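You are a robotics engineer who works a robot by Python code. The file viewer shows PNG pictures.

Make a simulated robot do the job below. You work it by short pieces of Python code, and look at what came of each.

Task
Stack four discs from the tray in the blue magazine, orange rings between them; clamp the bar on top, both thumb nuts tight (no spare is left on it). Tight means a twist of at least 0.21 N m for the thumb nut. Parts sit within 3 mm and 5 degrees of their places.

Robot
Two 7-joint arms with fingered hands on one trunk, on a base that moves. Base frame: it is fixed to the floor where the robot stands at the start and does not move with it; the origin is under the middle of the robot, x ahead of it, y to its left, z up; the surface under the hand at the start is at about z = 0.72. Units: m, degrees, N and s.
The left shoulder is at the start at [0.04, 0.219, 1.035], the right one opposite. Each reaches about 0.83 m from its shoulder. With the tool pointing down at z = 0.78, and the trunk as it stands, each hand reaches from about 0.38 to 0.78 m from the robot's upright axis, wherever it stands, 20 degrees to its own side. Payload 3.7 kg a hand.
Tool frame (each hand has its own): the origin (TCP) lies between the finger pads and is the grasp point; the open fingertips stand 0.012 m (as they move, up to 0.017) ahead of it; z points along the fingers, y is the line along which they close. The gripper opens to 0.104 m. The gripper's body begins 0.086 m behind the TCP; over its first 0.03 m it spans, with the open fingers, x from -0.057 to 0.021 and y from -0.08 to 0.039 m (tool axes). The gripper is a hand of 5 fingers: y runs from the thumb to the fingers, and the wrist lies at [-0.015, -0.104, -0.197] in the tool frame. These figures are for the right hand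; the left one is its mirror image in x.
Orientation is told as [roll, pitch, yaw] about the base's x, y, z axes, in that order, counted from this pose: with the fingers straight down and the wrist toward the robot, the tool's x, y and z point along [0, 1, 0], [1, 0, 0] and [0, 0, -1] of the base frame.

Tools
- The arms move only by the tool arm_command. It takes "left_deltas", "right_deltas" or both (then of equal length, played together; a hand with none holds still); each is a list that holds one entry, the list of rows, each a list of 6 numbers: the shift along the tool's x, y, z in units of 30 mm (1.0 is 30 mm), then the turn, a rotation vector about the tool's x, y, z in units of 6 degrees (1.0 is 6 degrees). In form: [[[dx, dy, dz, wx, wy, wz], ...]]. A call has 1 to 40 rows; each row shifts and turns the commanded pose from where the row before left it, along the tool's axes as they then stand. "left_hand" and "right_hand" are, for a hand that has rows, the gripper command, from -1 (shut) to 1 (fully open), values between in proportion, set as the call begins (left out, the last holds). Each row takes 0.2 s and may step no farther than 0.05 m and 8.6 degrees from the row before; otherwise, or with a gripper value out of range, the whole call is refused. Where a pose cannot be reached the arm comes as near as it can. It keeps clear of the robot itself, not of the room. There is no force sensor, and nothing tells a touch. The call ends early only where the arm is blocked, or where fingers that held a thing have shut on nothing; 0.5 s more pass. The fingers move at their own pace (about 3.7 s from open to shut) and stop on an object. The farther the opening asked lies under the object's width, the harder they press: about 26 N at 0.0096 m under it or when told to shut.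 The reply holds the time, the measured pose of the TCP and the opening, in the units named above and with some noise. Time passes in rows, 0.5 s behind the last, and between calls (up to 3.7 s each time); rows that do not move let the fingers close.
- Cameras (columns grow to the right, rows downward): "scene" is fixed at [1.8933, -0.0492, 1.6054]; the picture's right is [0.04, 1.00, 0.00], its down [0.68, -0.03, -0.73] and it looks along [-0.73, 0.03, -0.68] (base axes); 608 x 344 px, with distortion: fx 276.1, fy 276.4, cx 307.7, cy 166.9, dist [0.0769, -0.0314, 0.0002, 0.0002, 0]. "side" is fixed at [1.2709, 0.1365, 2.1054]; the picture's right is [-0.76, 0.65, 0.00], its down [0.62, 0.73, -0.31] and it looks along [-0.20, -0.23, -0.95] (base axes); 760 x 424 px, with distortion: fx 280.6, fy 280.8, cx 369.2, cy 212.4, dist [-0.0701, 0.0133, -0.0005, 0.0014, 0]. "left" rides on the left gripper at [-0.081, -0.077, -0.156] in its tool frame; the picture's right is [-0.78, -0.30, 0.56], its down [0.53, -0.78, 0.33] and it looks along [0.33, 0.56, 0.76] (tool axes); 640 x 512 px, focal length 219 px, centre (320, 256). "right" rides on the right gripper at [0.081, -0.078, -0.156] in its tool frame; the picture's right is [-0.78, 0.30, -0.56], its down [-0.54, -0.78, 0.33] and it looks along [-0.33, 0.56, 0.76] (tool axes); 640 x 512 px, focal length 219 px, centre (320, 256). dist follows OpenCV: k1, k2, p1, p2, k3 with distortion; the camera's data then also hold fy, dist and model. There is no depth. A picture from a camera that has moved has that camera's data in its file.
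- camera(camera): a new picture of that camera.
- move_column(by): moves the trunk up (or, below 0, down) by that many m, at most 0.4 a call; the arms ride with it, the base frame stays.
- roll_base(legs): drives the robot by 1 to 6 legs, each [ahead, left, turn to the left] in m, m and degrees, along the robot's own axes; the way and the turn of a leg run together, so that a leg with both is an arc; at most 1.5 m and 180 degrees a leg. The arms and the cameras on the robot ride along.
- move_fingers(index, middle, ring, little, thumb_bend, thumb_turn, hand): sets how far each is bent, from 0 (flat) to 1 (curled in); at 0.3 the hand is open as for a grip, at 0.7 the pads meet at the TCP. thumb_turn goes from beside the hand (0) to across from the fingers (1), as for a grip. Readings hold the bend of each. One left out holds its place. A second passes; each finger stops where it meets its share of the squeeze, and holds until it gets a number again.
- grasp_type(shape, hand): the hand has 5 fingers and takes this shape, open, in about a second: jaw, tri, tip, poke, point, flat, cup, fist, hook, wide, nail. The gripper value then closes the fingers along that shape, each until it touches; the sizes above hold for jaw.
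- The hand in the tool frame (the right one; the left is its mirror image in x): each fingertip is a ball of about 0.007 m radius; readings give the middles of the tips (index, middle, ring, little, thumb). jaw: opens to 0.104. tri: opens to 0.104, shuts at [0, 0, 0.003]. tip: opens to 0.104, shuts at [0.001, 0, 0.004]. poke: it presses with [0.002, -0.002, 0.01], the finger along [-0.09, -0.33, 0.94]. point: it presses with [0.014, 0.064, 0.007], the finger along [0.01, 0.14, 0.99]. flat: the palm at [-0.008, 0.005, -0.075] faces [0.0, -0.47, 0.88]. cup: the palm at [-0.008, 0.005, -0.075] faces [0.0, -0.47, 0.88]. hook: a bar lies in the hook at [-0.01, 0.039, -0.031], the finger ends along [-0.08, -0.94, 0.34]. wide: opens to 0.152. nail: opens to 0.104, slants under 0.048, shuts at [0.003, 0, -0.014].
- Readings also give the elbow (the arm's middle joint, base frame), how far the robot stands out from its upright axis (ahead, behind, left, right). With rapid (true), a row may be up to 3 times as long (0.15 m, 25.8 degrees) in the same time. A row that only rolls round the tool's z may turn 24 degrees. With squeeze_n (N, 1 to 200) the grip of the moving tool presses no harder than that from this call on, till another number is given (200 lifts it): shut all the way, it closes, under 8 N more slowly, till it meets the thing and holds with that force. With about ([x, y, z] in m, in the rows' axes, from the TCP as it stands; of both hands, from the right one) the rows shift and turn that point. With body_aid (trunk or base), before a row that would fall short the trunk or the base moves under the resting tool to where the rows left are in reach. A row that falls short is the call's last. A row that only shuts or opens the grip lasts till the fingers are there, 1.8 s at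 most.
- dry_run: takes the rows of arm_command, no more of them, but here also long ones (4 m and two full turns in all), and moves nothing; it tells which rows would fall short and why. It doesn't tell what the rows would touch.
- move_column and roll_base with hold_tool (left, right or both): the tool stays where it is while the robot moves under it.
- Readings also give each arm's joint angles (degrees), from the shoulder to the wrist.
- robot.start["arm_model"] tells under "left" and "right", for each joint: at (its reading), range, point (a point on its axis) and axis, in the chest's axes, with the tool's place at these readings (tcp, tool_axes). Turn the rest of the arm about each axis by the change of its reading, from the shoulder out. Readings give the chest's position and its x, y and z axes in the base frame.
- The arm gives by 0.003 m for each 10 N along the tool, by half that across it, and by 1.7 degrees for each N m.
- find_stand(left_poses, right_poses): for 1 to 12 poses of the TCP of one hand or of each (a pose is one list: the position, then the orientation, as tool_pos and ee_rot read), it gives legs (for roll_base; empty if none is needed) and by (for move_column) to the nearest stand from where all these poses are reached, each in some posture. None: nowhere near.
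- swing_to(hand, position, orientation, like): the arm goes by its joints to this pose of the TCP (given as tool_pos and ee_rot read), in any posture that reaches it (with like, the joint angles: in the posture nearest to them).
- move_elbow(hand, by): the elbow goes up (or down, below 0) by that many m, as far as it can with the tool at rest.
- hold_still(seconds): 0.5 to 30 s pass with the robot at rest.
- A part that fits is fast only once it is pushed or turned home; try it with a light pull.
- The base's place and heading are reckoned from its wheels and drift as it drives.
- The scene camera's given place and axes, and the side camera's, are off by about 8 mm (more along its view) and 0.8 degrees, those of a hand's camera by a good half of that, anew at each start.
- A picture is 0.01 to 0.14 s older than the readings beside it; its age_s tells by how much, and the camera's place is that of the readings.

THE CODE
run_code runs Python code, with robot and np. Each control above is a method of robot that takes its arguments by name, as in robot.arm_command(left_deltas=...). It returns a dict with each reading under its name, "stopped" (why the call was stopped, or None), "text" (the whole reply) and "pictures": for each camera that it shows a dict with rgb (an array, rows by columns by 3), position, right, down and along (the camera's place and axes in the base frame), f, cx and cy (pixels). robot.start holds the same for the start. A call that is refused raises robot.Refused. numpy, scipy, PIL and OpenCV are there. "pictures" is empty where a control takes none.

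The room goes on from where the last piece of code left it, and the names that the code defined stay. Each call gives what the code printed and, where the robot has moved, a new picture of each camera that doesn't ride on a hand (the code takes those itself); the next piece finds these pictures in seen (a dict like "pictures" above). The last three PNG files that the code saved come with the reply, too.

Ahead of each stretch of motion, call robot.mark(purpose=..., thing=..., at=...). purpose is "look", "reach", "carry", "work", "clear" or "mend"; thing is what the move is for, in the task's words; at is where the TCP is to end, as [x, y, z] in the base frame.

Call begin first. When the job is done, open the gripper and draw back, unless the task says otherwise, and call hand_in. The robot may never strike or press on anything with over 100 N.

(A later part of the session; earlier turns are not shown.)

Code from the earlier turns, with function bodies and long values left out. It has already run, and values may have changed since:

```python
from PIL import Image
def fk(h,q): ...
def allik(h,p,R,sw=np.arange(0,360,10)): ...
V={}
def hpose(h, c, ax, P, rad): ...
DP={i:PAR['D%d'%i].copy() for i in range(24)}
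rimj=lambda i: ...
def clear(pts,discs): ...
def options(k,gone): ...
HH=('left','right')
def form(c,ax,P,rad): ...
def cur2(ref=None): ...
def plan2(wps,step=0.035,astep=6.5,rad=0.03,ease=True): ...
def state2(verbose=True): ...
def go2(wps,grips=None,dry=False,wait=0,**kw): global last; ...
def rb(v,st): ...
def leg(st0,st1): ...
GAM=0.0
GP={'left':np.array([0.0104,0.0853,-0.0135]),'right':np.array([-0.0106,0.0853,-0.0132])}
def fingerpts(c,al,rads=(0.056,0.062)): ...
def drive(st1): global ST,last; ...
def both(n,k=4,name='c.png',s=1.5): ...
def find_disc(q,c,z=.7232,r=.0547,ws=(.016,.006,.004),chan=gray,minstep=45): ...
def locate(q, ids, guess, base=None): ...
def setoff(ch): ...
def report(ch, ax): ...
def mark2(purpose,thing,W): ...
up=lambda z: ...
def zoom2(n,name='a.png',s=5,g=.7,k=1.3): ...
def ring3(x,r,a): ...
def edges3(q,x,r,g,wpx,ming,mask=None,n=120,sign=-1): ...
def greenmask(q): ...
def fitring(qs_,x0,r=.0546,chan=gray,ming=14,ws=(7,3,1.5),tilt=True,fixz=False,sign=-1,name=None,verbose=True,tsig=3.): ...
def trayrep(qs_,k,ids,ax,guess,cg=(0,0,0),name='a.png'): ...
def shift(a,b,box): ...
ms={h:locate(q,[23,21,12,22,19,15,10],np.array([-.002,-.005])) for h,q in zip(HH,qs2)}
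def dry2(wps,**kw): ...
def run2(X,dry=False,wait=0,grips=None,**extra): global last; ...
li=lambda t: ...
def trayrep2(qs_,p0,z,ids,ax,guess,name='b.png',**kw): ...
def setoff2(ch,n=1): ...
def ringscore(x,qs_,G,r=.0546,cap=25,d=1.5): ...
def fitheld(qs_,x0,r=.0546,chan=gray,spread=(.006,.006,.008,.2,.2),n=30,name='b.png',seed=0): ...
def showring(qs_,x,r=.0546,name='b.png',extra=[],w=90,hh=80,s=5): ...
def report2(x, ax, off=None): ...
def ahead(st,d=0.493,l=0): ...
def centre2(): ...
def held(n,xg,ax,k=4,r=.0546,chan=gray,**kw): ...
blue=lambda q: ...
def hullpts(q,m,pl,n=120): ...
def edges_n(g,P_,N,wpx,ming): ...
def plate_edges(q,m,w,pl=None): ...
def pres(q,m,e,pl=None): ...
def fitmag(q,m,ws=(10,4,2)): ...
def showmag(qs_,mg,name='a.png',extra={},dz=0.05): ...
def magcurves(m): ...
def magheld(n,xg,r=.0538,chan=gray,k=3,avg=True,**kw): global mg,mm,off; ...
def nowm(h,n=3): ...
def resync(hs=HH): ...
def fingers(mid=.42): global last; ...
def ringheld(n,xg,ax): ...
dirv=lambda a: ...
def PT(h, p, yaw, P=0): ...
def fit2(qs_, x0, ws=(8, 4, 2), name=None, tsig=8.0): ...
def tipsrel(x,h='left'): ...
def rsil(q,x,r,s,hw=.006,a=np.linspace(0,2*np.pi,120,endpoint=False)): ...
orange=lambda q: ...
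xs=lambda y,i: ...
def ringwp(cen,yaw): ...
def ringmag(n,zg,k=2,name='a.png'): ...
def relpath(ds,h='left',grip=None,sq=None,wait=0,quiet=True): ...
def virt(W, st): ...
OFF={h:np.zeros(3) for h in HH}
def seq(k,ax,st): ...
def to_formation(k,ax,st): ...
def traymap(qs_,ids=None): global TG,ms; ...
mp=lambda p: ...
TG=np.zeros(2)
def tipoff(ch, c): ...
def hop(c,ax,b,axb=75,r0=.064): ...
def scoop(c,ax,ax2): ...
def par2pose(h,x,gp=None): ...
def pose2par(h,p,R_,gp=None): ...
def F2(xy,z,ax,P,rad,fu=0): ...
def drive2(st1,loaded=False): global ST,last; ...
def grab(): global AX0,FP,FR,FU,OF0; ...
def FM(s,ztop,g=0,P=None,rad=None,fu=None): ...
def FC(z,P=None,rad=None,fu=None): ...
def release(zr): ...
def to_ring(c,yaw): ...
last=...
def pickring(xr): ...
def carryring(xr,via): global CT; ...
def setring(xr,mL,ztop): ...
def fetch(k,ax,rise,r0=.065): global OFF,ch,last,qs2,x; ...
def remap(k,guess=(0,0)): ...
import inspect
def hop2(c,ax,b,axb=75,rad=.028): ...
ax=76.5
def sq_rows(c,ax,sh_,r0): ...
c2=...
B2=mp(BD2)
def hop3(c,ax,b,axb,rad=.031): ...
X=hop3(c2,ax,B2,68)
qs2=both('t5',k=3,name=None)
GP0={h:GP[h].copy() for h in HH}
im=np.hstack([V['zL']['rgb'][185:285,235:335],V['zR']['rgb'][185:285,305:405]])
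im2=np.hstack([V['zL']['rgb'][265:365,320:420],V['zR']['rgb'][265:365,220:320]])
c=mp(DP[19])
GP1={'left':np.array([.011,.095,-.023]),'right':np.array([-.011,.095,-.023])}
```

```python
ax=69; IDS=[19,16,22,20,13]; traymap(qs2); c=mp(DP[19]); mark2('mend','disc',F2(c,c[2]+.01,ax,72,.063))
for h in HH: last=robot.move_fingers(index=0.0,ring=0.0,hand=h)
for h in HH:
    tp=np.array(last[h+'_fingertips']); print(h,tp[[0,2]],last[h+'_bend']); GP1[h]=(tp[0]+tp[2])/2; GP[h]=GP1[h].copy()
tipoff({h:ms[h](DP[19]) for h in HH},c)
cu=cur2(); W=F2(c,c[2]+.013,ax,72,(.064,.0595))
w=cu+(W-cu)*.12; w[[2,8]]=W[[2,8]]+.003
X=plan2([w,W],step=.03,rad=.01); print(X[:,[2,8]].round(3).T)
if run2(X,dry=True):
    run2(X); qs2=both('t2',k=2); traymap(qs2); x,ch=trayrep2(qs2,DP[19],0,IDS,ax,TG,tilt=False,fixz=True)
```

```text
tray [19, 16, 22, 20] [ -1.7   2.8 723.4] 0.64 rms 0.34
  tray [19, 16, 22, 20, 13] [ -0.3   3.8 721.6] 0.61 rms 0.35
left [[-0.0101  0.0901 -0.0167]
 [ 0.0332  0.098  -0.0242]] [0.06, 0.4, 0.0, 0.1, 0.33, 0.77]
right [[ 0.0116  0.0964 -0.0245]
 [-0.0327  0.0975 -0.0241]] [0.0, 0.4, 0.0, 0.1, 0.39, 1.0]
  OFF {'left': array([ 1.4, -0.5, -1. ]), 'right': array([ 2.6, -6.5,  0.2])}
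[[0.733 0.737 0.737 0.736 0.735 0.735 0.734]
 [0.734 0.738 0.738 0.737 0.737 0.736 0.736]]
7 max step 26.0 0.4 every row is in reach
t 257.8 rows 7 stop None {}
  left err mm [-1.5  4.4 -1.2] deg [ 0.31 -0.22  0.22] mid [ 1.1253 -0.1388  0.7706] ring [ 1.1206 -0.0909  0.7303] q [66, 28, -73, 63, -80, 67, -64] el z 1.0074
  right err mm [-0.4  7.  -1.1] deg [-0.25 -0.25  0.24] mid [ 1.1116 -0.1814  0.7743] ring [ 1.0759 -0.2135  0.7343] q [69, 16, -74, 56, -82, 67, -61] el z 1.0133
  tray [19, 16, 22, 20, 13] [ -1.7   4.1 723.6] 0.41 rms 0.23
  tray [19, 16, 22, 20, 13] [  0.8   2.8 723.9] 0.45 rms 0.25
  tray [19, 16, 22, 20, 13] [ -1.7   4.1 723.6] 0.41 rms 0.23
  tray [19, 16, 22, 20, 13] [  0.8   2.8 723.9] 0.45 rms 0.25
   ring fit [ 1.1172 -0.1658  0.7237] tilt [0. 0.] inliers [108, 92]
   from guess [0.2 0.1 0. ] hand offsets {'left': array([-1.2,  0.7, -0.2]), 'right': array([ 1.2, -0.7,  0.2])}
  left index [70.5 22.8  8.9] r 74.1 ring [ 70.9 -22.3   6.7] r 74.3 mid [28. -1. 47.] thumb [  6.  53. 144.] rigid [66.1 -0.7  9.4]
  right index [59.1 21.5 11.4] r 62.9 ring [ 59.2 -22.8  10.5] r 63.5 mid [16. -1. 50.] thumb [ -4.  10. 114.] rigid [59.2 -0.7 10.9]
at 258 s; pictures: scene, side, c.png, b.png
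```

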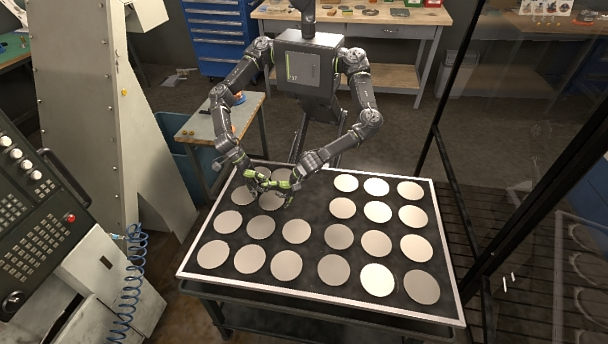

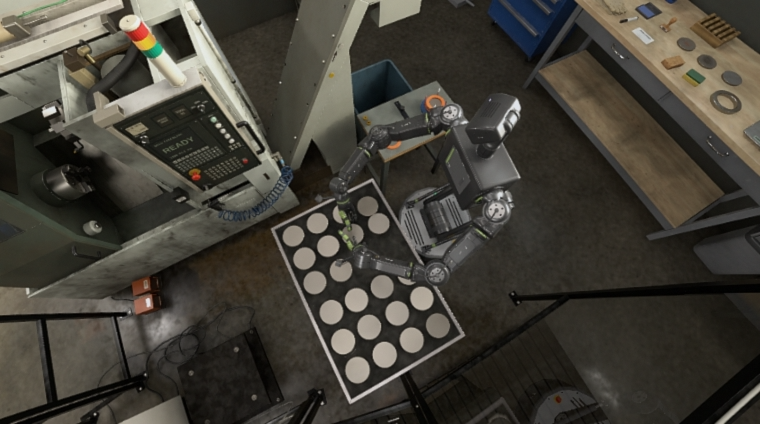

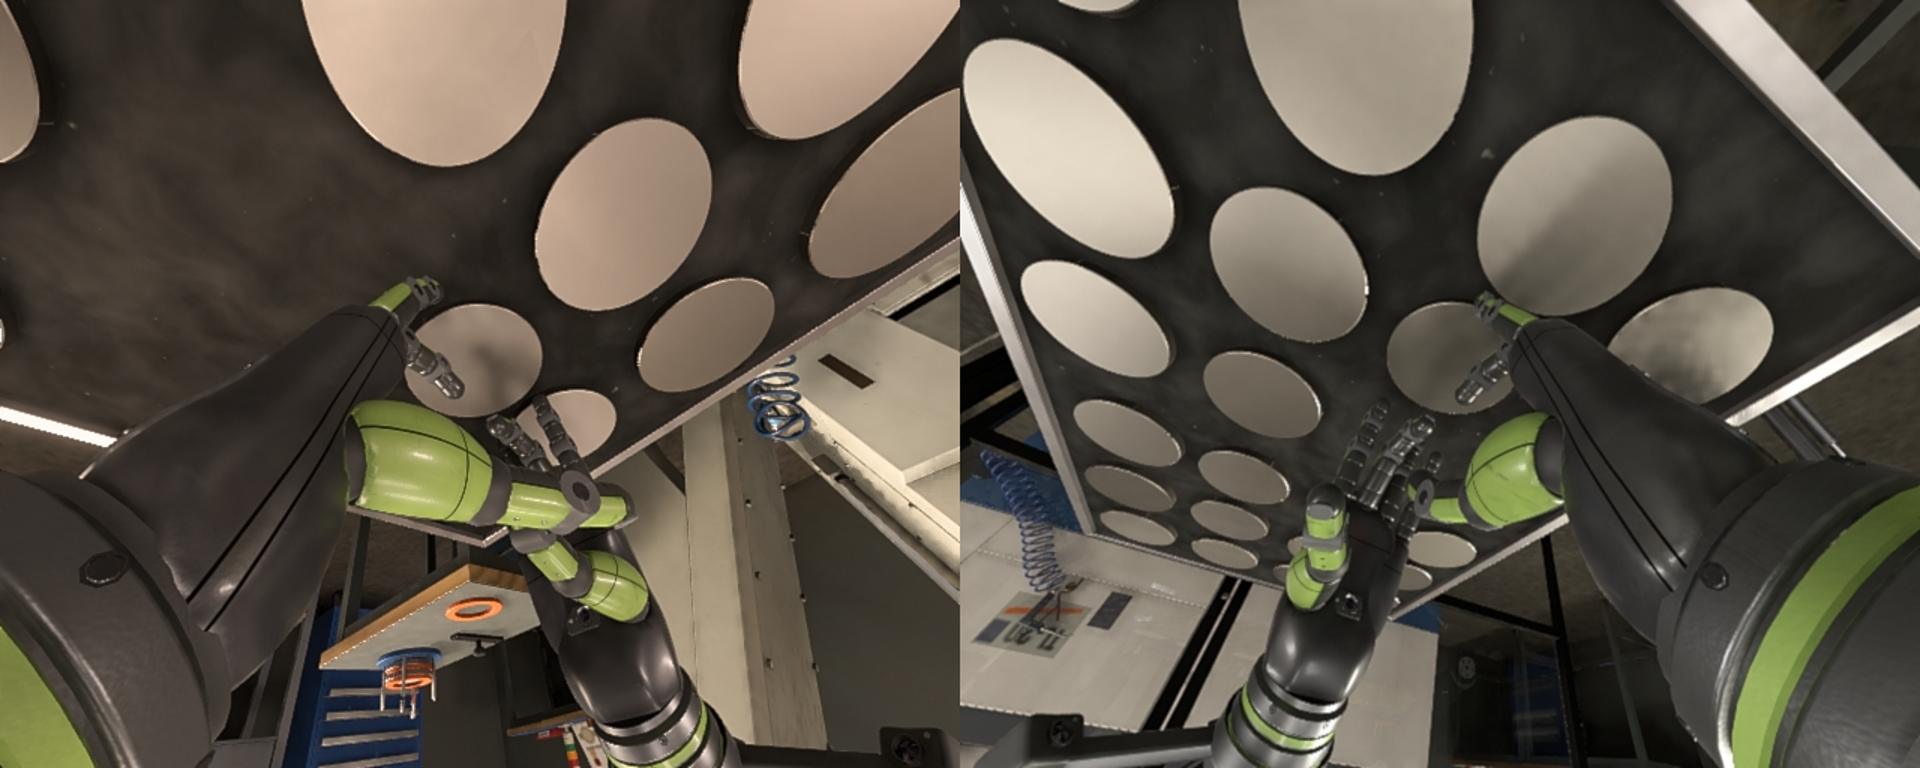

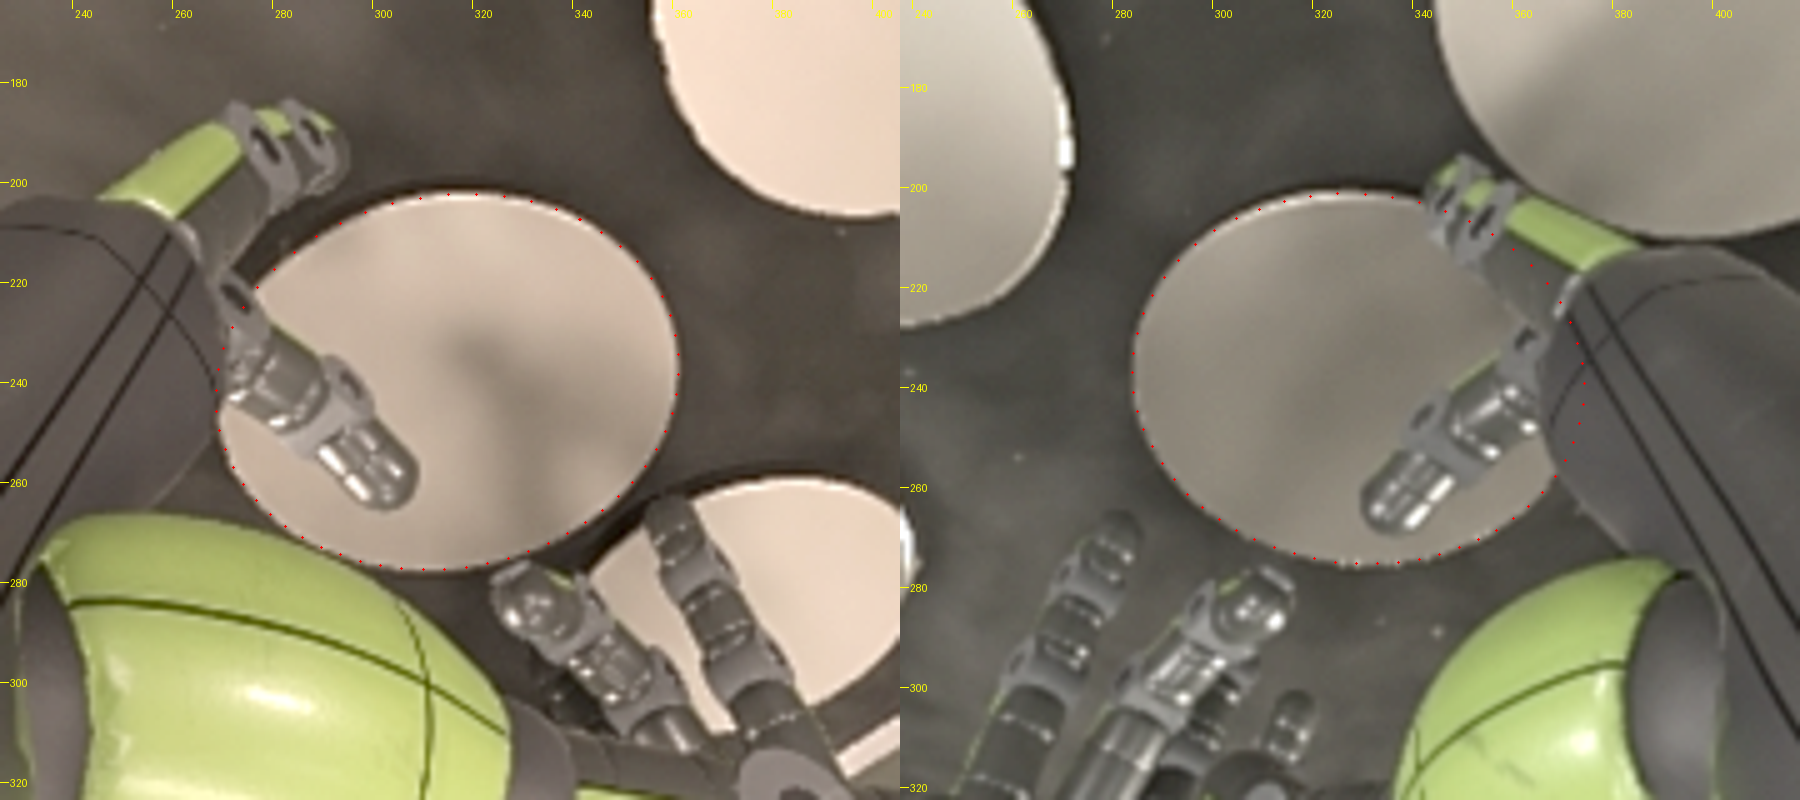

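```python
for h in HH:
    tp=np.array(last[h+'_fingertips']); print(h,tp[[0,2]],last[h+'_bend']); GP1[h]=(tp[0]+tp[2])/2; GP[h]=GP1[h].copy()
c=x[:3].copy(); tipoff(ch,c); OFF['left'][2]+=.0007; OFF['right'][2]-=.0005
def F3(xy,z,ax,P,rad,fl=-2.4,fr=-1.2):
    W=F2(xy,z,ax,P,rad); W[5]=-fl; W[11]=fr; return W
def tipz(W):
    return [((lambda p,R_:p+np.array(last[h+'_fingertips'])[[0,2]]@R_.T)(*par2pose(h,W[k:k+6]))-OFF[h]-c)[:,2].round(4)*1e3 for h,k in zip(HH,(0,6))]
def hop4(c,ax,b,axb,r0,rad=.0395,ts=(.20,.52,.85)):
    zt=c[2]; li=lambda t:c[:2]+(b[:2]-c[:2])*t; la=lambda t:ax+(axb-ax)*t; r0=np.array(r0)
    return [F3(c,zt+.004,ax,72,r0),F3(c,zt-.002,ax,72,np.minimum(r0,.0605)),F3(c,zt-.0037,ax,72,.055),F3(c,zt-.006,ax,74,.047),F3(c,zt-.0063,ax,82,rad+.0015),F3(c,zt-.005,ax,90.4,rad+.0005),F3(c,zt-.003,ax,98.8,rad),
      F3(li(.0),zt+.014,ax,107,rad),F3(li(ts[0]),zt+.024,la(.2),111,rad),F3(li(ts[1]),zt+.024,la(.5),114,rad),F3(li(ts[2]),zt+.020,la(.85),115,rad),F3(b,zt+.011,axb,115,rad+.001),
      F3(b,zt+.005,axb,110,.049),F3(b,zt+.004,axb,102,.062),F3(b,zt+.004,axb,94,.072),F3(b,zt+.004,axb,86,.078),F3(b,zt+.004,axb,78,.081,-1,0),F2(b,zt+.004,axb,70,.083)]
BD2=(DP[22]+DP[23])/2; B2=mp(BD2)
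X=hop4(c,ax,B2,68,(.065,.0595)); print(tipz(X[2]),tipz(X[5]))
if run2(X,dry=True):
    mark2('carry','disc',X[11]); run2(X); qs2=both('t5',k=2); print(last['left_bend'],last['right_bend'])
```

```text
left [[-0.0119  0.096  -0.0243]
 [ 0.0332  0.098  -0.0242]] [0.0, 0.4, 0.0, 0.1, 0.33, 0.78]
right [[ 0.0116  0.0964 -0.0245]
 [-0.0327  0.0975 -0.0241]] [0.0, 0.4, 0.0, 0.1, 0.39, 1.0]
  OFF {'left': array([ 0.1, -3.2,  1.4]), 'right': array([ 2.1, -7.4,  1. ])}
[array([-3.7, -3.7]), array([-3.6, -3.8])] [array([-4.9, -5.1]), array([-4.9, -5.1])]
18 max step 47.1 8.4 every row is in reach
t 262.6 rows 18 stop None {}
  left err mm [-0.1  1.9  2.2] deg [ 0.21 -0.14  0.18] mid [ 1.0373 -0.2235  0.7694] ring [ 1.0339 -0.1741  0.7307] q [69, 21, -82, 75, -87, 59, -44] el z 1.013
  right err mm [-1.8  6.9 -0.3] deg [-0.01 -0.19  0.36] mid [ 1.0084 -0.2947  0.7661] ring [ 0.973  -0.3277  0.728 ] q [61, 40, -68, 78, -83, 70, -62] el z 0.9979
[0.0, 0.4, 0.0, 0.1, 0.33, 0.78] [0.0, 0.4, 0.0, 0.1, 0.39, 1.0]
at 263 s; pictures: scene, side, c.png
```

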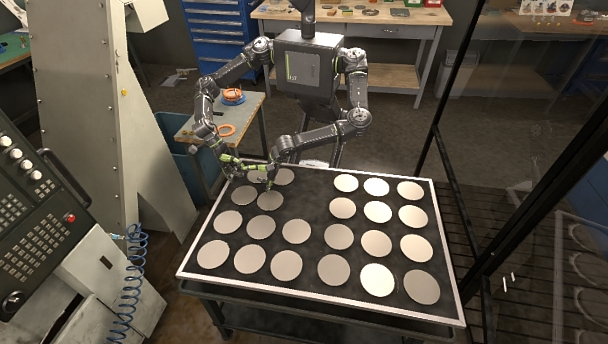

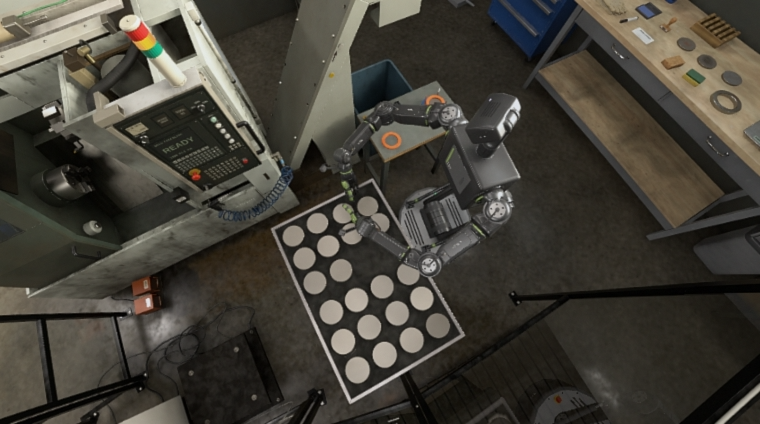

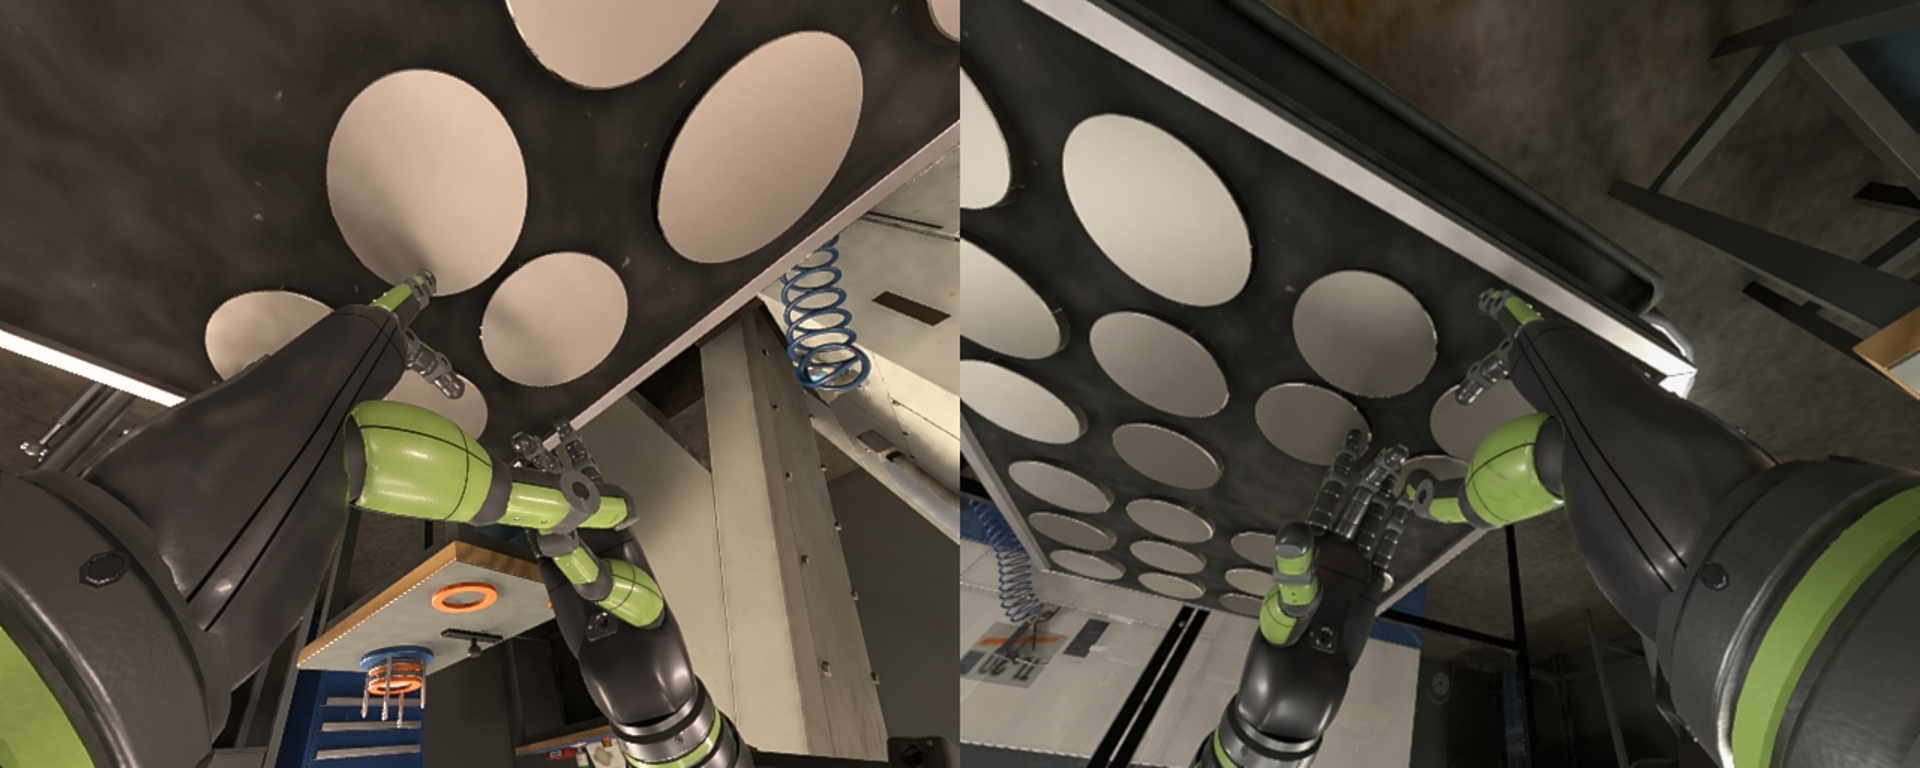

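```python
print(last['pictures'].keys()); print(last['text'][:600]); print(list(V.keys()))
qs2=both('t5',k=3,name=None)
traymap(qs2,[16,22,20,13]); traymap(qs2,[16,22,20,13])
for k in (19,21,22,23):
    for h,q in zip(HH,qs2):
        cc_,n_,uv_=find_disc(q,DP[k],ws=(.015,.008,.004)); print(k,h,cc_,n_, 'map',ms[h](DP[k]))
import linecache
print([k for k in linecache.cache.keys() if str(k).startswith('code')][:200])
```

```text
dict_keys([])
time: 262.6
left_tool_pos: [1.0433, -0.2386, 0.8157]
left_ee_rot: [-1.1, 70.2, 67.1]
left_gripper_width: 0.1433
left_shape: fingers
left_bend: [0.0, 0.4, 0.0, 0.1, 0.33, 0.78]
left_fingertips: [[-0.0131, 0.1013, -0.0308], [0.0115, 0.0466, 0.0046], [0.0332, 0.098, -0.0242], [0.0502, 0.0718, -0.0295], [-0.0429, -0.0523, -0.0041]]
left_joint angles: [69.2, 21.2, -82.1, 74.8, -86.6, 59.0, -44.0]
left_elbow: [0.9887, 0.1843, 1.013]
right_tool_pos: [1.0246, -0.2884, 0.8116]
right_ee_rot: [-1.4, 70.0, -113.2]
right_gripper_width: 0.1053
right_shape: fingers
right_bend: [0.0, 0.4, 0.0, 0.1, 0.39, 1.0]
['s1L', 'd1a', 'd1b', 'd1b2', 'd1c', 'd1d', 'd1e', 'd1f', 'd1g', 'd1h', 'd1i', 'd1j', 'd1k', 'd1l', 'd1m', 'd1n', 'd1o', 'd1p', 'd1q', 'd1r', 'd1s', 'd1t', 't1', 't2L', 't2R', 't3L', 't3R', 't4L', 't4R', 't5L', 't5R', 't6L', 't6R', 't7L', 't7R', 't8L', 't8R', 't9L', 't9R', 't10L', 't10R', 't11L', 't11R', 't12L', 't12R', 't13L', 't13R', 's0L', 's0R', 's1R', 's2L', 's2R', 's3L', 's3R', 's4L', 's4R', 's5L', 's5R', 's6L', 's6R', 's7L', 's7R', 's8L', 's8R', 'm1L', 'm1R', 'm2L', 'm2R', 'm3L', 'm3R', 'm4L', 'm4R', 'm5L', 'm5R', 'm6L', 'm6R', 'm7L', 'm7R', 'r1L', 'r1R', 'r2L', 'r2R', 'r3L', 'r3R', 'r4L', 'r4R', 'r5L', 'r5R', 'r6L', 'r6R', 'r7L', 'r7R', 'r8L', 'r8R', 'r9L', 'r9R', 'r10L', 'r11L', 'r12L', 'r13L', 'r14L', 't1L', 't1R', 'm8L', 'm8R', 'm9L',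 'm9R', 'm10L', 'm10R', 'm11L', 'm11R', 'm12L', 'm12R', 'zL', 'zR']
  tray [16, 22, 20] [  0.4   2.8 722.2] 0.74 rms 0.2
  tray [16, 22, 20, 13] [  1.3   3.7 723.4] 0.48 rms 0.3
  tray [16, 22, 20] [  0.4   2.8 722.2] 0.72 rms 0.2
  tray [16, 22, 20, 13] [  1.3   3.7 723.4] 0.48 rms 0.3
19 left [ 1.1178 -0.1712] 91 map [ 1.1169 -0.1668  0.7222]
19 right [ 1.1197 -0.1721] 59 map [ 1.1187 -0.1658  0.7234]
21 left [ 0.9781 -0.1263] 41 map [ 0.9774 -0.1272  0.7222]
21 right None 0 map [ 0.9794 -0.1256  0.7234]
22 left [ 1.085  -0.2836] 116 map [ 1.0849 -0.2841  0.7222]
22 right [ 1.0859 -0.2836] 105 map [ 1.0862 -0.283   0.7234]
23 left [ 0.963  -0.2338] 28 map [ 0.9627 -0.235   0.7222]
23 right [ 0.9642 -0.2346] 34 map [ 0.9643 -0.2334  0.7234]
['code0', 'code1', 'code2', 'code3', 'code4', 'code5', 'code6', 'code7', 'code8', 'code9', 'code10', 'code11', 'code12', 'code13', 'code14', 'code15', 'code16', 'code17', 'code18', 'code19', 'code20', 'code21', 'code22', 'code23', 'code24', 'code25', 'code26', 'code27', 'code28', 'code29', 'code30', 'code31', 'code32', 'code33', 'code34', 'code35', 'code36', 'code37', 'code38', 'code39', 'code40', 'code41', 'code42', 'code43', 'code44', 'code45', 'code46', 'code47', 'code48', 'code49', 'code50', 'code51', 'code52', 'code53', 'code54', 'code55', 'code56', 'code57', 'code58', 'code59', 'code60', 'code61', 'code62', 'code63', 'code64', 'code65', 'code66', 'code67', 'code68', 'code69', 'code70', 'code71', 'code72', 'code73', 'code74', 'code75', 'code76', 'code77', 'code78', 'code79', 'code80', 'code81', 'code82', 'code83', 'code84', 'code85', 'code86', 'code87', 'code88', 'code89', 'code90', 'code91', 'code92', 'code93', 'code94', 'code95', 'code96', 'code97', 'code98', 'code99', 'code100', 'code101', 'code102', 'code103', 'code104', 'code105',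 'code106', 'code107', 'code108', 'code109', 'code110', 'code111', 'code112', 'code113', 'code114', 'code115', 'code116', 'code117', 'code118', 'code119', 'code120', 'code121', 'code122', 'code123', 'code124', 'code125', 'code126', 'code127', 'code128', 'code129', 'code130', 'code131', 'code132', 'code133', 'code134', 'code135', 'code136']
at 263 s; pictures: none, as the robot has not moved
```

```python
src={k:''.join(v[2]) for k,v in linecache.cache.items() if str(k).startswith('code')}
import re
for i in range(137):
    s=src['code%d'%i]
    if re.search(r'move_fingers|grasp_type|squeeze_n|sq=|hop\(|move_column',s) and i>=66 and i<126:
        ls=[l[:230] for l in s.split('\n') if re.search(r'move_fingers|grasp_type|squeeze_n|sq=|hop\(|fingers\(|move_column',l)]
        print(i,'\n    '.join(ls))
```

```text
70 last=robot.move_fingers(index=0.1,ring=0.1,thumb_turn=0.72,hand='left')
71 last=robot.move_fingers(index=0.1,ring=0.1,hand='right')
73 last=robot.move_fingers(index=0.11,ring=0.1,hand='left'); print(last['time'],last['left_fingertips'],last['right_fingertips']); state2()
86     mark2('reach','orange ring',X[-1]); run2(X,squeeze_n=8)
87 def fingers(mid=.42):
        for h in HH: last=robot.move_fingers(index=0.1,ring=0.1,middle=mid,hand=h)
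    fingers(); resync(); print(cur2().round(4))
89     mark2('mend','orange ring',X[-1]); run2(X,squeeze_n=12)
92 last=robot.grasp_type(shape='nail',hand='left'); print(last['time'],last['left_fingertips'],last['left_gripper_width'])
93     mark2('mend','orange ring',X[-1]); run2(X,grips={'left':gj(0.028)},squeeze_n=200)
95 rel([0,0,0],n=1,grip=-1,sq=8,wait=1)
99 def relpath(ds,h='left',grip=None,sq=None,wait=0,quiet=True):
102     mark2('clear','orange ring',X[-1]); run2(X,grips={'left':gj(0.085)},squeeze_n=200)
        last=robot.move_fingers(index=0.1,middle=0.40,ring=0.1,little=0.1,thumb_turn=0.70,hand='left'); print(last['left_fingertips'],last['left_bend'])
103 last=robot.move_fingers(index=0.1,ring=0.1,middle=0.40,hand='right'); ST=tuple(last['robot x, y, heading']); print(ST,last['right_fingertips']); resync()
104 def hop(c,ax,b,axb=75,r0=.064):
    X=hop(c,AX,B1)
106     if last[h+'_bend'][0]<0.06: last=robot.move_fingers(index=0.125,hand=h); print(last['time'],last['left_bend'],last['right_bend'])
112     mark2('reach','orange ring',X[-1]); last=robot.grasp_type(shape='nail',hand='left')
113     rel([0,0,0],n=1,grip=-1,sq=8,wait=1,quiet=True)
114 rel([0,0,-0.002],n=1,grip=-1,sq=8,wait=2,quiet=True); print(last['time'],last['left_fingertips'])
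118     mark2('clear','orange ring',X[-1]); run2(X,grips={'left':gj(0.085)},squeeze_n=200)
        last=robot.move_fingers(index=0.1,middle=0.40,ring=0.1,little=0.1,thumb_turn=0.70,hand='left')
        last=robot.move_fingers(index=0.1,middle=0.40,ring=0.1,hand='right')
119 X=hop(c,72,B1)
at 263 s; pictures: none, as the robot has not moved
```

```python
for i in range(20,66):
    s=src['code%d'%i]
    ls=[l[:200] for l in s.split('\n') if re.search(r'move_fingers|grasp_type|sq=|rel\(|go\(|send\(|hold_still',l) and not l.startswith('def')]
    if ls: print(i,'\n    '.join(ls))
```

```text
21 rel(d,n=4,grip=gw(0.118),wait=1)
22 rel([0,0,0.0008],n=2,grip=gw(0.099),wait=2)
    go([[p[0],p[1],0.76,-68]],step=0.012)
24 rel(d,n=6,grip=gw(0.118))
    rel([0,0,0],n=1,grip=gw(0.085),wait=1)
26 rel([0,0,0.02],n=8)
28     return send(ps,grip,h,sq,wait,quiet)
    a=disc_rel(V['d1h'],PAR['D23']-now()[0][:2],-0.018)
    go([[t[0],t[1],0.736,-62,-4.2,0]],grip=gw(0.131),step=0.003,astep=1.5,wait=2)
    V['d1i']=shot('left',4); a=disc_rel(V['d1i'],c[:2]-now()[0][:2],-0.013)
29 rel([0.0005,-0.0005,-0.0143],n=4,wait=0)
    V['d1j']=shot('left',4); a=disc_rel(V['d1j'],a[:2],0.001)
    after(robot.move_fingers(hand='left',index=0.5,middle=0.5))
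    V['d1k']=shot('left',4); a=disc_rel(V['d1k'],a[:2],0.001)
30 rel([0.001,-0.002,0.008],n=4)
    V['d1l']=shot('left',4); a=disc_rel(V['d1l'],a[:2],0.0)
31 go([[t[0],t[1],0.734,-62,-2.4,0]],grip=gw(0.118),step=0.005,astep=1.5,wait=1,sq=16)
    V['d1m']=shot('left',4); a=disc_rel(V['d1m'],c[:2]-now()[0][:2],-0.011)
    rel(d,n=4)
    V['d1n']=shot('left',4); a=disc_rel(V['d1n'],a[:2]-d[:2],0.001)
    after(robot.move_fingers(hand='left',index=0.47,middle=0.47))
    V['d1o']=shot('left',4); a=disc_rel(V['d1o'],a[:2],0.001)
32 rel([0.0005,-0.001,0.010],n=4)
    V['d1p']=shot('left',4); a=disc_rel(V['d1p'],a[:2],0.0)
34 go([[t[0]+.001,t[1]+.0007,0.733,-62,-2.6,0]],grip=gw(0.118),step=0.004,astep=1.5,wait=0,sq=200,quiet=True)
    go([[t[0]+.001,t[1]+.0007,0.7195,-62,-2.6,0],[t2[0]+.001,t2[1]+.0007,0.7175,-62,-2.6,0]],step=0.005,rad=0.003)
    V['d1q']=shot('left',4); a=disc_rel(V['d1q'],c[:2]-now()[0][:2],0.003)
    after(robot.move_fingers(hand='left',index=0.5,middle=0.5,ring=0.5))
    V['d1r']=shot('left',4); a=disc_rel(V['d1r'],a[:2],0.003)
35 rel([0.0015,-0.0025,0.010],n=4)
    V['d1s']=shot('left',4); a=disc_rel(V['d1s'],a[:2],0.0)
36 rel([0.004,-0.006,0.014],n=6)
    V['d1t']=shot('left',4); a=disc_rel(V['d1t'],a[:2],0.001)
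41 go(W,dry=True)
    go(W,grip=gw(0.03))
44     last=r=robot.move_fingers(hand=h,index=0.1,middle=0.1,ring=0.1,little=0.1,thumb_turn=0.0,thumb_bend=0.3)
45     last=r=robot.move_fingers(hand=h,index=0.1,middle=0.5,ring=0.1,little=0.1,thumb_turn=tt,thumb_bend=0.7)
48 last=r=robot.move_fingers(hand='left',thumb_turn=1.0,thumb_bend=0.6); print(r['time'],r['left_bend'],r['left_fingertips'],{k:r[k] for k in r if k not in robot.start})
49 last=robot.move_fingers(hand='left',middle=0.42,thumb_bend=0.85,thumb_turn=1.0)
    last=robot.move_fingers(hand='right',middle=0.42)
53 last=robot.move_fingers(hand='left',middle=0.33,thumb_bend=0.63,thumb_turn=1.0,index=0.1,ring=0.1)
    last=robot.move_fingers(hand='right',middle=0.33,index=0.1,ring=0.1)
54 last=robot.move_fingers(hand='right',thumb_bend=0.6,thumb_turn=1.0); print(last['left_fingertips'][4],last['right_fingertips'][4])
    last=robot.move_fingers(hand='left',thumb_bend=0.6,thumb_turn=0.45); print(last['left_fingertips'][4],last['right_fingertips'][4])
65     last=robot.hold_still(seconds=0.8); print(last['time'])
at 263 s; pictures: none, as the robot has not moved
```

```python
for i in list(range(55,72)):
    s=src['code%d'%i]; s=re.sub(r'(?ms)^def (?!hop).*?(?=^\S)','',s+'\n#'); print('-----',i); print(s[:1100])
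```

```text
----- 55

c=c+[0.0019,0.0007,0]
W=[form(c+up(-0.008),45,56.5,0.036)]
mark2('mend','disc',W[-1]); go2(W,step=0.0035)
qs2=both('t12',name=None)
trayrep(qs2,17,[23,21,12,22,19,15,10],45,np.array([-.002,-.005]))
zoom2('t12'); print(last['left_fingertips'],last['right_fingertips'])

#
----- 56

W=[form(c+up(0.010),45,92,0.032)]
mark2('carry','disc',W[-1]); go2(W,step=0.01,astep=7.2)
qs2=both('t13',name=None)
zoom2('t13'); print(last['left_fingertips'],last['right_fingertips'])
both('t13')
trayrep(qs2,17,[23,21,12,22,19,15,10],45,np.array([-.002,-.005]),cg=[.002,.001,.012])

#
----- 57

trayrep(qs2,17,[23,21,12,22,19,15,10],45,np.array([-.002,-.005]),cg=[.003,.001,.005])

#
----- 58

for n,cg in [('d1q',(0.9347,-0.2487,.7225)),('d1r',(0.934,-0.2511,.7234)),('d1s',(0.9319,-0.2487,.7268)),('d1t',(0.9337,-0.2516,.7237))]:
    q=cal(V[n]); x=fitring([q],cg,verbose=False); y=fitring([q],np.r_[DP[21],.723],tilt=False,verbose=False,ws=(9,4,1.5)); print(n,x[:3],np.degrees(x[3:]).round(1),'neighbour z',y[2].round(4),'diff',((x[2]-y[2])*1e3).round(1))
q=qs2[0]; m=locate(q,[23,21,12,22,19,15,10],np.array([-.002,-.005]))
cs=[]
for i in(21,19):
    cc=m(DP[i]); cs+=[(circ(cc,.0546,cc[2]),'red'),(circ(cc,.0546,cc[2]-.010),'cyan')]
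over(q,(280,100,500,270),7,'a.png',cs,g=.8,k=2.2)
crop(gam(qs2[1],.8,2.2),(200,170,400,300),7,'b.png',10)
data=[('left',[82,37,-104,101,-92,62,-36],[1.7,2.5,1.3],[-2.08,.13,-.38]),('right',[87,12,-111,93,-94,56,2],[-3.1,-4,2.3],[-1.95,-.37,.66]),
('left',[80,38,-102,100,-90,61,-39],[6.5,3.7,3],[-3.33,.26,-.11]),('right',[86,13,-110,93,-96,54,2],[-6.9,-8,1.8],[-3.93,-.13,.53]),
('left',[62,52,-85,89,-52,56,-87],[7.8,5.9,-4.7],[-3.65,-.05,.12]),('right',[74,38,-107,105,-92,18,-22],[-5.3,-11.6,-7.6],[-3.88,.04,.2]),
('left',[81,39,-103,101,-91,62,-40],
----- 59
import inspect
for f in [form,go2,cur2,state2,setoff,mark2,go,rel,send,drive,both,zoom2,trayrep,report]:
    try:
        print(inspect.getsource(f))
    except Exception as e:
        print(f.__name__, 'no source', f.__code__.co_varnames[:f.__code__.co_argcount], f.__defaults__)
print(GP,OFF,CMD)
L,R=both('s0')
print(last['text'] if isinstance(last,dict) and 'text' in last else last)
#
----- 60
sc=shot('scene',4); sd=shot('side',4)
Image.fromarray(sc['rgb']).resize((1824,1032),Image.LANCZOS).save('b.png')
Image.fromarray(sd['rgb']).resize((1900,1060),Image.LANCZOS).save('c.png')
zoom2('s0')
#
----- 61
c17=np.array([0.9967,-0.0149,0.7244])
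W=form(c17+up(0.030),45,108,0.033)
go2([W],dry=True)
mark2('carry','disc',W)
go2([W])
qs2=both('s1',k=2)
x=trayrep(qs2,17,[23,21,12,22,19,15,10],45,np.array([-.002,-.005]),cg=[0.003,0,0.018],name='b.png')
zoom2('s1'); print(last['left_bend'],last['right_bend'])
#
----- 62
for f in [plan2,par2pose,pose2par,rows_from,plan]:
    print(inspect.getsource(f))
print(cur2(W).round(3)); print(W.round(3))
#
----- 63
print(cur2(W).round(4)); print(form(c17+up(0.010),45,92,0.032).round(4))
for h,k in zip(HH,(0,6)):
    p,R_=par2pose(h,cur2(W)[k:k+6]); print(np.abs(p-CMD[h][0]).max(),np.abs(R_-CMD[h][1]).max())
print(plan2([W]).round(3))
go2([W],dry=True)
#
----- 64
mark2('carry','disc',W)
go2([W])
qs2=both('s1',k=2)
x=trayrep(qs2,17,[23,21,12,22,19,15,10],45,np.array([-.002,-.005]),cg=[0.003,0,0.018],name='b.png')
zoom2('s1'); print(last['left_bend'],last['right_bend'])
#
----- 65
import cv2
both('s2',k=2,name=None)
bl=(305,188,340,208); br=(292,202,330,222)
d=[shift(V['s1L'],V['s2L'],bl),shift(V['s1R'],V['s2R'],br)]; print(d)
if max(abs(d[0][:2]).max(),abs(d[1][:2]).max())<0.5:
    last=robot.hold_still(seconds=0.8); print(last['time'])
    both('s3',k=2,name=None)
    print(shift(V['s2L'],V['s3L'],bl),shift(V['s2R'],V['s3R'],br)); zoom2('s3')
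else: zoom2('s2')
print(last['left_fingertips'],last['right_fingertips'])
#
----- 66
qs2=both('s3',k=6,name=None)
x=trayrep(qs2,17,[23,21,12,22,19,15,10],45,np.array([-.002,-.005]),cg=[0.003,0,0.018],name='b.png')
print(last['text'])
print(inspect.getsource(fitring))
#
----- 67
print(inspect.getsource(ring3))
for k in [23,21,17,12,9,5,22,19,15,10]: print(k,DP[k])
print({k:np.round(DP[k][:2],3).tolist() for k in range(len(DP))} if not isinstance(DP,dict) else {k:np.round(v[:2],3).tolist() for k,v in DP.items()})
ms={h:locate(q,[23,21,12,22,19,15,10],np.array([-.002,-.005])) for h,q in zip(HH,qs2)}
mp=lambda p:np.mean([ms[h](p) for h in HH],0)
B1=mp((DP[21]+DP[19])/2); B2=mp((DP[12]+DP[10])/2); print(B1,B2)
for (a,b) in [(21,19),(12,10),(19,15)]:
    d=DP[b]-DP[a]; print(a,b,np.linalg.norm(d),np.degrees(np.arctan2(d[1],d[0])))
for B in (B1,B2):
    for ax in (45,60,72,77):
        print(ax,end=' '); dry2([form(B+up(0.025),ax,106,0.034)],step=0.04,astep=8,ease=False)
#
----- 68
a0=c17[:2]; b0=B1[:2]-np.array([0.002,0.001]); li=lambda t:a0+(b0-a0)*t
X=[F2(li(.2),.758,48,108,.033),F2(li(.49),.760,53,108,.033),F2(li(.78),.759,58,108,.033),F2(li(1),.750,62,107,.033),
   F2(b0,.738,63,106,.037),F2(b0,.732,64,105,.049),F2(B1,.731,65,102,.063)]
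X+=[F2(B1,.733,65+10*t,102-40*t,.070) for t in (.19,.38,.57,.76,.92,1)]
if run2(X,dry=True):
    mark2('carry','disc',X[-1]); run2(X)
    qs2=both('s4',k=4); zoom2('s4')
#
----- 69
x,ch=trayrep2(qs2,(DP[21]+DP[19])/2,0.0095,[23,22,19,15,16,20,13],75,np.array([-.002,-.005]),tilt=False)
print(last['left_fingertips'],last['right_fingertips'],last['left_bend'],last['right_bend'])
print(inspect.getsource(locate))
#
----- 70
robot.mark(purpose='reach',thing='disc',at=[float(v) for v in CMD['left'][0]])
last=robot.move_fingers(index=0.1,ring=0.1,thumb_turn=0.72,hand='left')
print(last['time'],last['left_fingertips'],last['right_fingertips'],last['left_bend'],last['right_bend'])
qs2=both('s5',k=4)
x,ch=trayrep2(qs2,(DP[21]+DP[19])/2+[-.003,.004],0.0095,[23,22,19,15,16,20,13],75,np.array([-.002,-.005]),tilt=False); o=state2()
#
----- 71
last=robot.move_fingers(index=0.1,ring=0.1,hand='right')
print(last['right_fingertips'],last['left_fingertips'][4])
# mean of the two measurements: rigid points against the disc (outward, forward, up)
u=np.array([np.cos(np.radians(75)),np.sin(np.radians(75)),0]); f=np.array([u[1],-u[0],0])
c=x[:3].copy(); cu=cur2()
OFF['left']=cu[:3]-(c+0.06735*u+0.0035*f+up(0.0002)); OFF['right']=cu[6:9]-(c-0.0724*u+0.004*f+up(-0.001)); print(OFF)
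zt=c[2]
X=[F2(c,zt-.005,75,66,.067),F2(c,zt-.0105,75,69,.063),F2(c,zt-.0115,75,70,.056),F2(c,zt-.010,75,70,.047),F2(c,zt-.008,75,72,.039),
   F2(c,zt-.005,74,79,.039),F2(c,zt-.001,72,86,.039),F2(c,zt+.006,69,92,.040),F2(c,zt+.016,64,97,.041),F2(c,zt+.026,60,100,.041)]
if run2(X,dry=True):
    mark2('reach','disc',X[4]); run2(X,wait=2)
    qs2=both('s6',k=4); zoom2('s6')
    x,ch=trayrep2(qs2,(DP[21]+DP[19])/2+[-.003,.004],0.045,[23,22,19,15,16,20,13],60,np.array([-.002,-.005]),ws=(10,4,1.5))
    print(last['left_fingertips'],last['right_fingertips'],last['left_bend'],last['right_bend'])
#
at 263 s; pictures: none, as the robot has not moved
```

```python
DP[19]=DP[19]+np.array([.001,-.0053]); traymap(qs2); c=mp(DP[19]); d_=DP[19]-DP[22]; ax=np.degrees(np.arctan2(d_[1],d_[0])); print(ax,np.linalg.norm(d_))
cu=cur2(); W=F3(c,c[2]+.009,ax,66,(.078,.074))
w=cu+(W-cu)*.08; w[[2,8]]=W[[2,8]]+.008
X=plan2([w,W+np.r_[0,0,.004,np.zeros(9)]],step=.03,rad=.01)
if run2(X,dry=True):
    mark2('mend','disc',X[-1]); run2(X); GP.update({h:GP0[h].copy() for h in HH}); fingers(.40)
    qs2=both('t2',k=3); last=robot.camera(camera='left'); print(last['time'],last['left_fingertips'],last['right_fingertips'],last['left_bend'],last['right_bend'])
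    traymap(qs2); x,ch=trayrep2(qs2,DP[19],0,IDS,ax,TG,tilt=False,fixz=True)
```

```text
tray [19, 16, 22, 20] [ -0.    3.2 722.6] 0.63 rms 0.29
  tray [19, 16, 22, 20, 13] [  1.2   3.5 723.3] 0.53 rms 0.29
72.83502082824016 0.11676826508658851
6 max step 29.9 1.4 every row is in reach
t 264.5 rows 6 stop None {}
  left err mm [-0.5  6.2  1.1] deg [ 0.33 -0.39 -0.08] mid [ 1.128  -0.139   0.7734] ring [ 1.1195 -0.0873  0.7388] q [71, 27, -79, 63, -81, 68, -55] el z 1.0285
  right err mm [-2.   8.6 -0.6] deg [-0.13 -0.36  0.1 ] mid [ 1.1108 -0.1967  0.767 ] ring [ 1.0772 -0.235   0.7324] q [70, 11, -72, 48, -87, 74, -66] el z 1.0178
  left [[-0.0096, 0.087, -0.0126], [0.0115, 0.0466, 0.0046], [0.0318, 0.0857, -0.0124], [0.0502, 0.0718, -0.0295], [-0.0429, -0.0523, -0.0041]] [0.09, 0.4, 0.1, 0.1, 0.33, 0.75]
  right [[0.0099, 0.0857, -0.0124], [-0.011, 0.0461, 0.0039], [-0.0318, 0.097, -0.0238], [-0.0499, 0.0711, -0.0301], [0.0, -0.0208, 0.0034]] [0.1, 0.4, 0.0, 0.1, 0.38, 1.0]
Traceback (most recent call last):
  File "code141", line 7, in <module>
    qs2=both('t2',k=3); last=robot.camera(camera='left'); print(last['time'],last['left_fingertips'],last['right_fingertips'],last['left_bend'],last['right_bend'])
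                                                                ~~~~^^^^^^^^
KeyError: 'time'
at 267 s; pictures: scene, side, c.png
```

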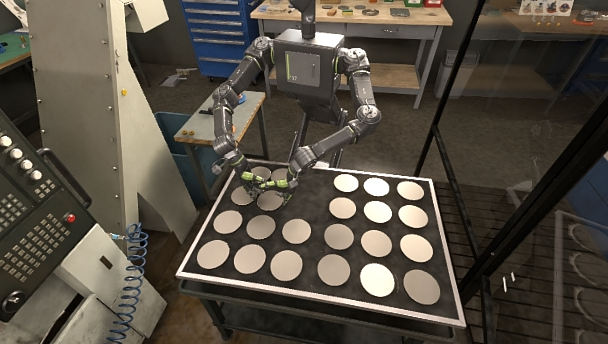

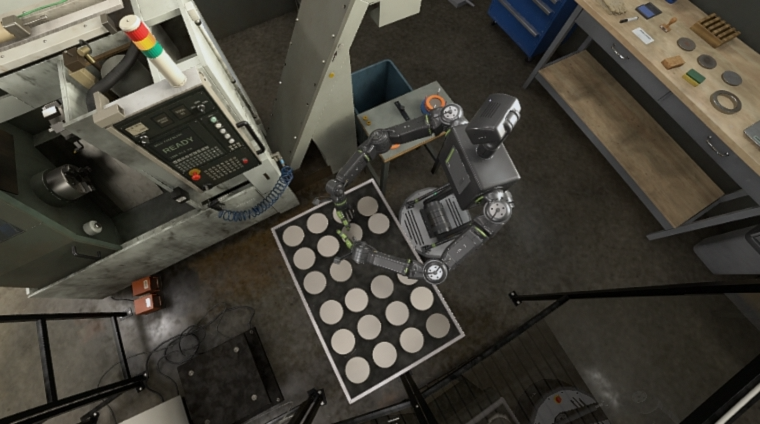

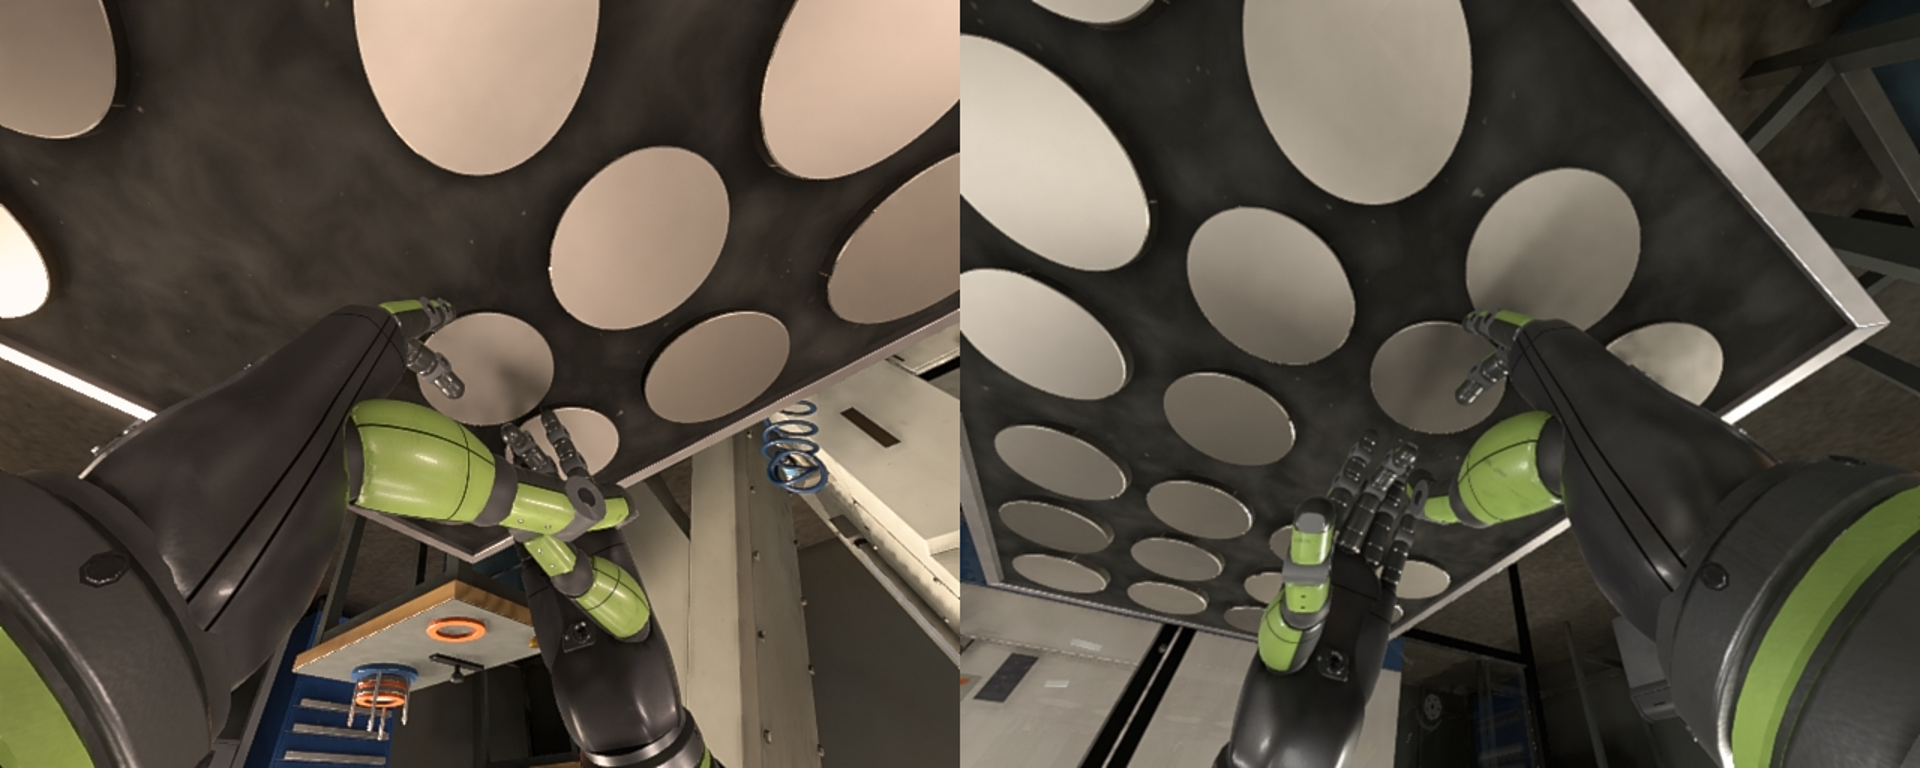

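```python
last=robot.move_fingers(ring=0.1,hand='right'); print(last['time'],last['left_fingertips'],last['right_fingertips'],last['left_bend'],last['right_bend'],{k:last[k] for k in last if k not in robot.start and 'allow' not in k})
qs2=both('t2',k=3,name=None); traymap(qs2); x,ch=trayrep2(qs2,DP[19],0,IDS,ax,TG,tilt=False,fixz=True)
```

```text
268.4 [[-0.0096, 0.087, -0.0126], [0.0115, 0.0466, 0.0046], [0.0318, 0.0857, -0.0124], [0.0502, 0.0718, -0.0295], [-0.0429, -0.0523, -0.0041]] [[0.0099, 0.0857, -0.0124], [-0.011, 0.0461, 0.0039], [-0.0301, 0.0889, -0.0151], [-0.0499, 0.0711, -0.0301], [-0.0002, -0.0195, 0.0021]] [0.09, 0.4, 0.1, 0.1, 0.33, 0.75] [0.1, 0.4, 0.07, 0.1, 0.44, 1.0] {}
  tray [19, 16, 22, 20, 13] [ -0.1   2.4 724.2] 0.52 rms 0.27
  tray [19, 16, 22, 20, 13] [  1.8   3.4 724.4] 0.43 rms 0.22
  tray [19, 16, 22, 20, 13] [ -0.1   2.4 724.2] 0.52 rms 0.27
  tray [19, 16, 22, 20, 13] [  1.8   3.4 724.4] 0.43 rms 0.22
   ring fit [ 1.1193 -0.1716  0.7243] tilt [0. 0.] inliers [95, 101]
   from guess [-0.   0.2  0. ] hand offsets {'left': array([-1. , -0.6, -0.1]), 'right': array([1. , 0.6, 0.1])}
  left index [66.4 19.2 18.1] r 69.1 ring [ 65.4 -22.1  20.9] r 69.0 mid [34. -0. 49.] thumb [  3.  58. 141.] rigid [66.4 -0.7 20.8]
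  right index [58.3 19.8 12. ] r 61.6 ring [ 62.2 -20.2  11.2] r 65.4 mid [27. -0. 42.] thumb [  2.  12. 103.] rigid [58.9 -0.6 13.3]
at 268 s; pictures: scene, side, b.png
```

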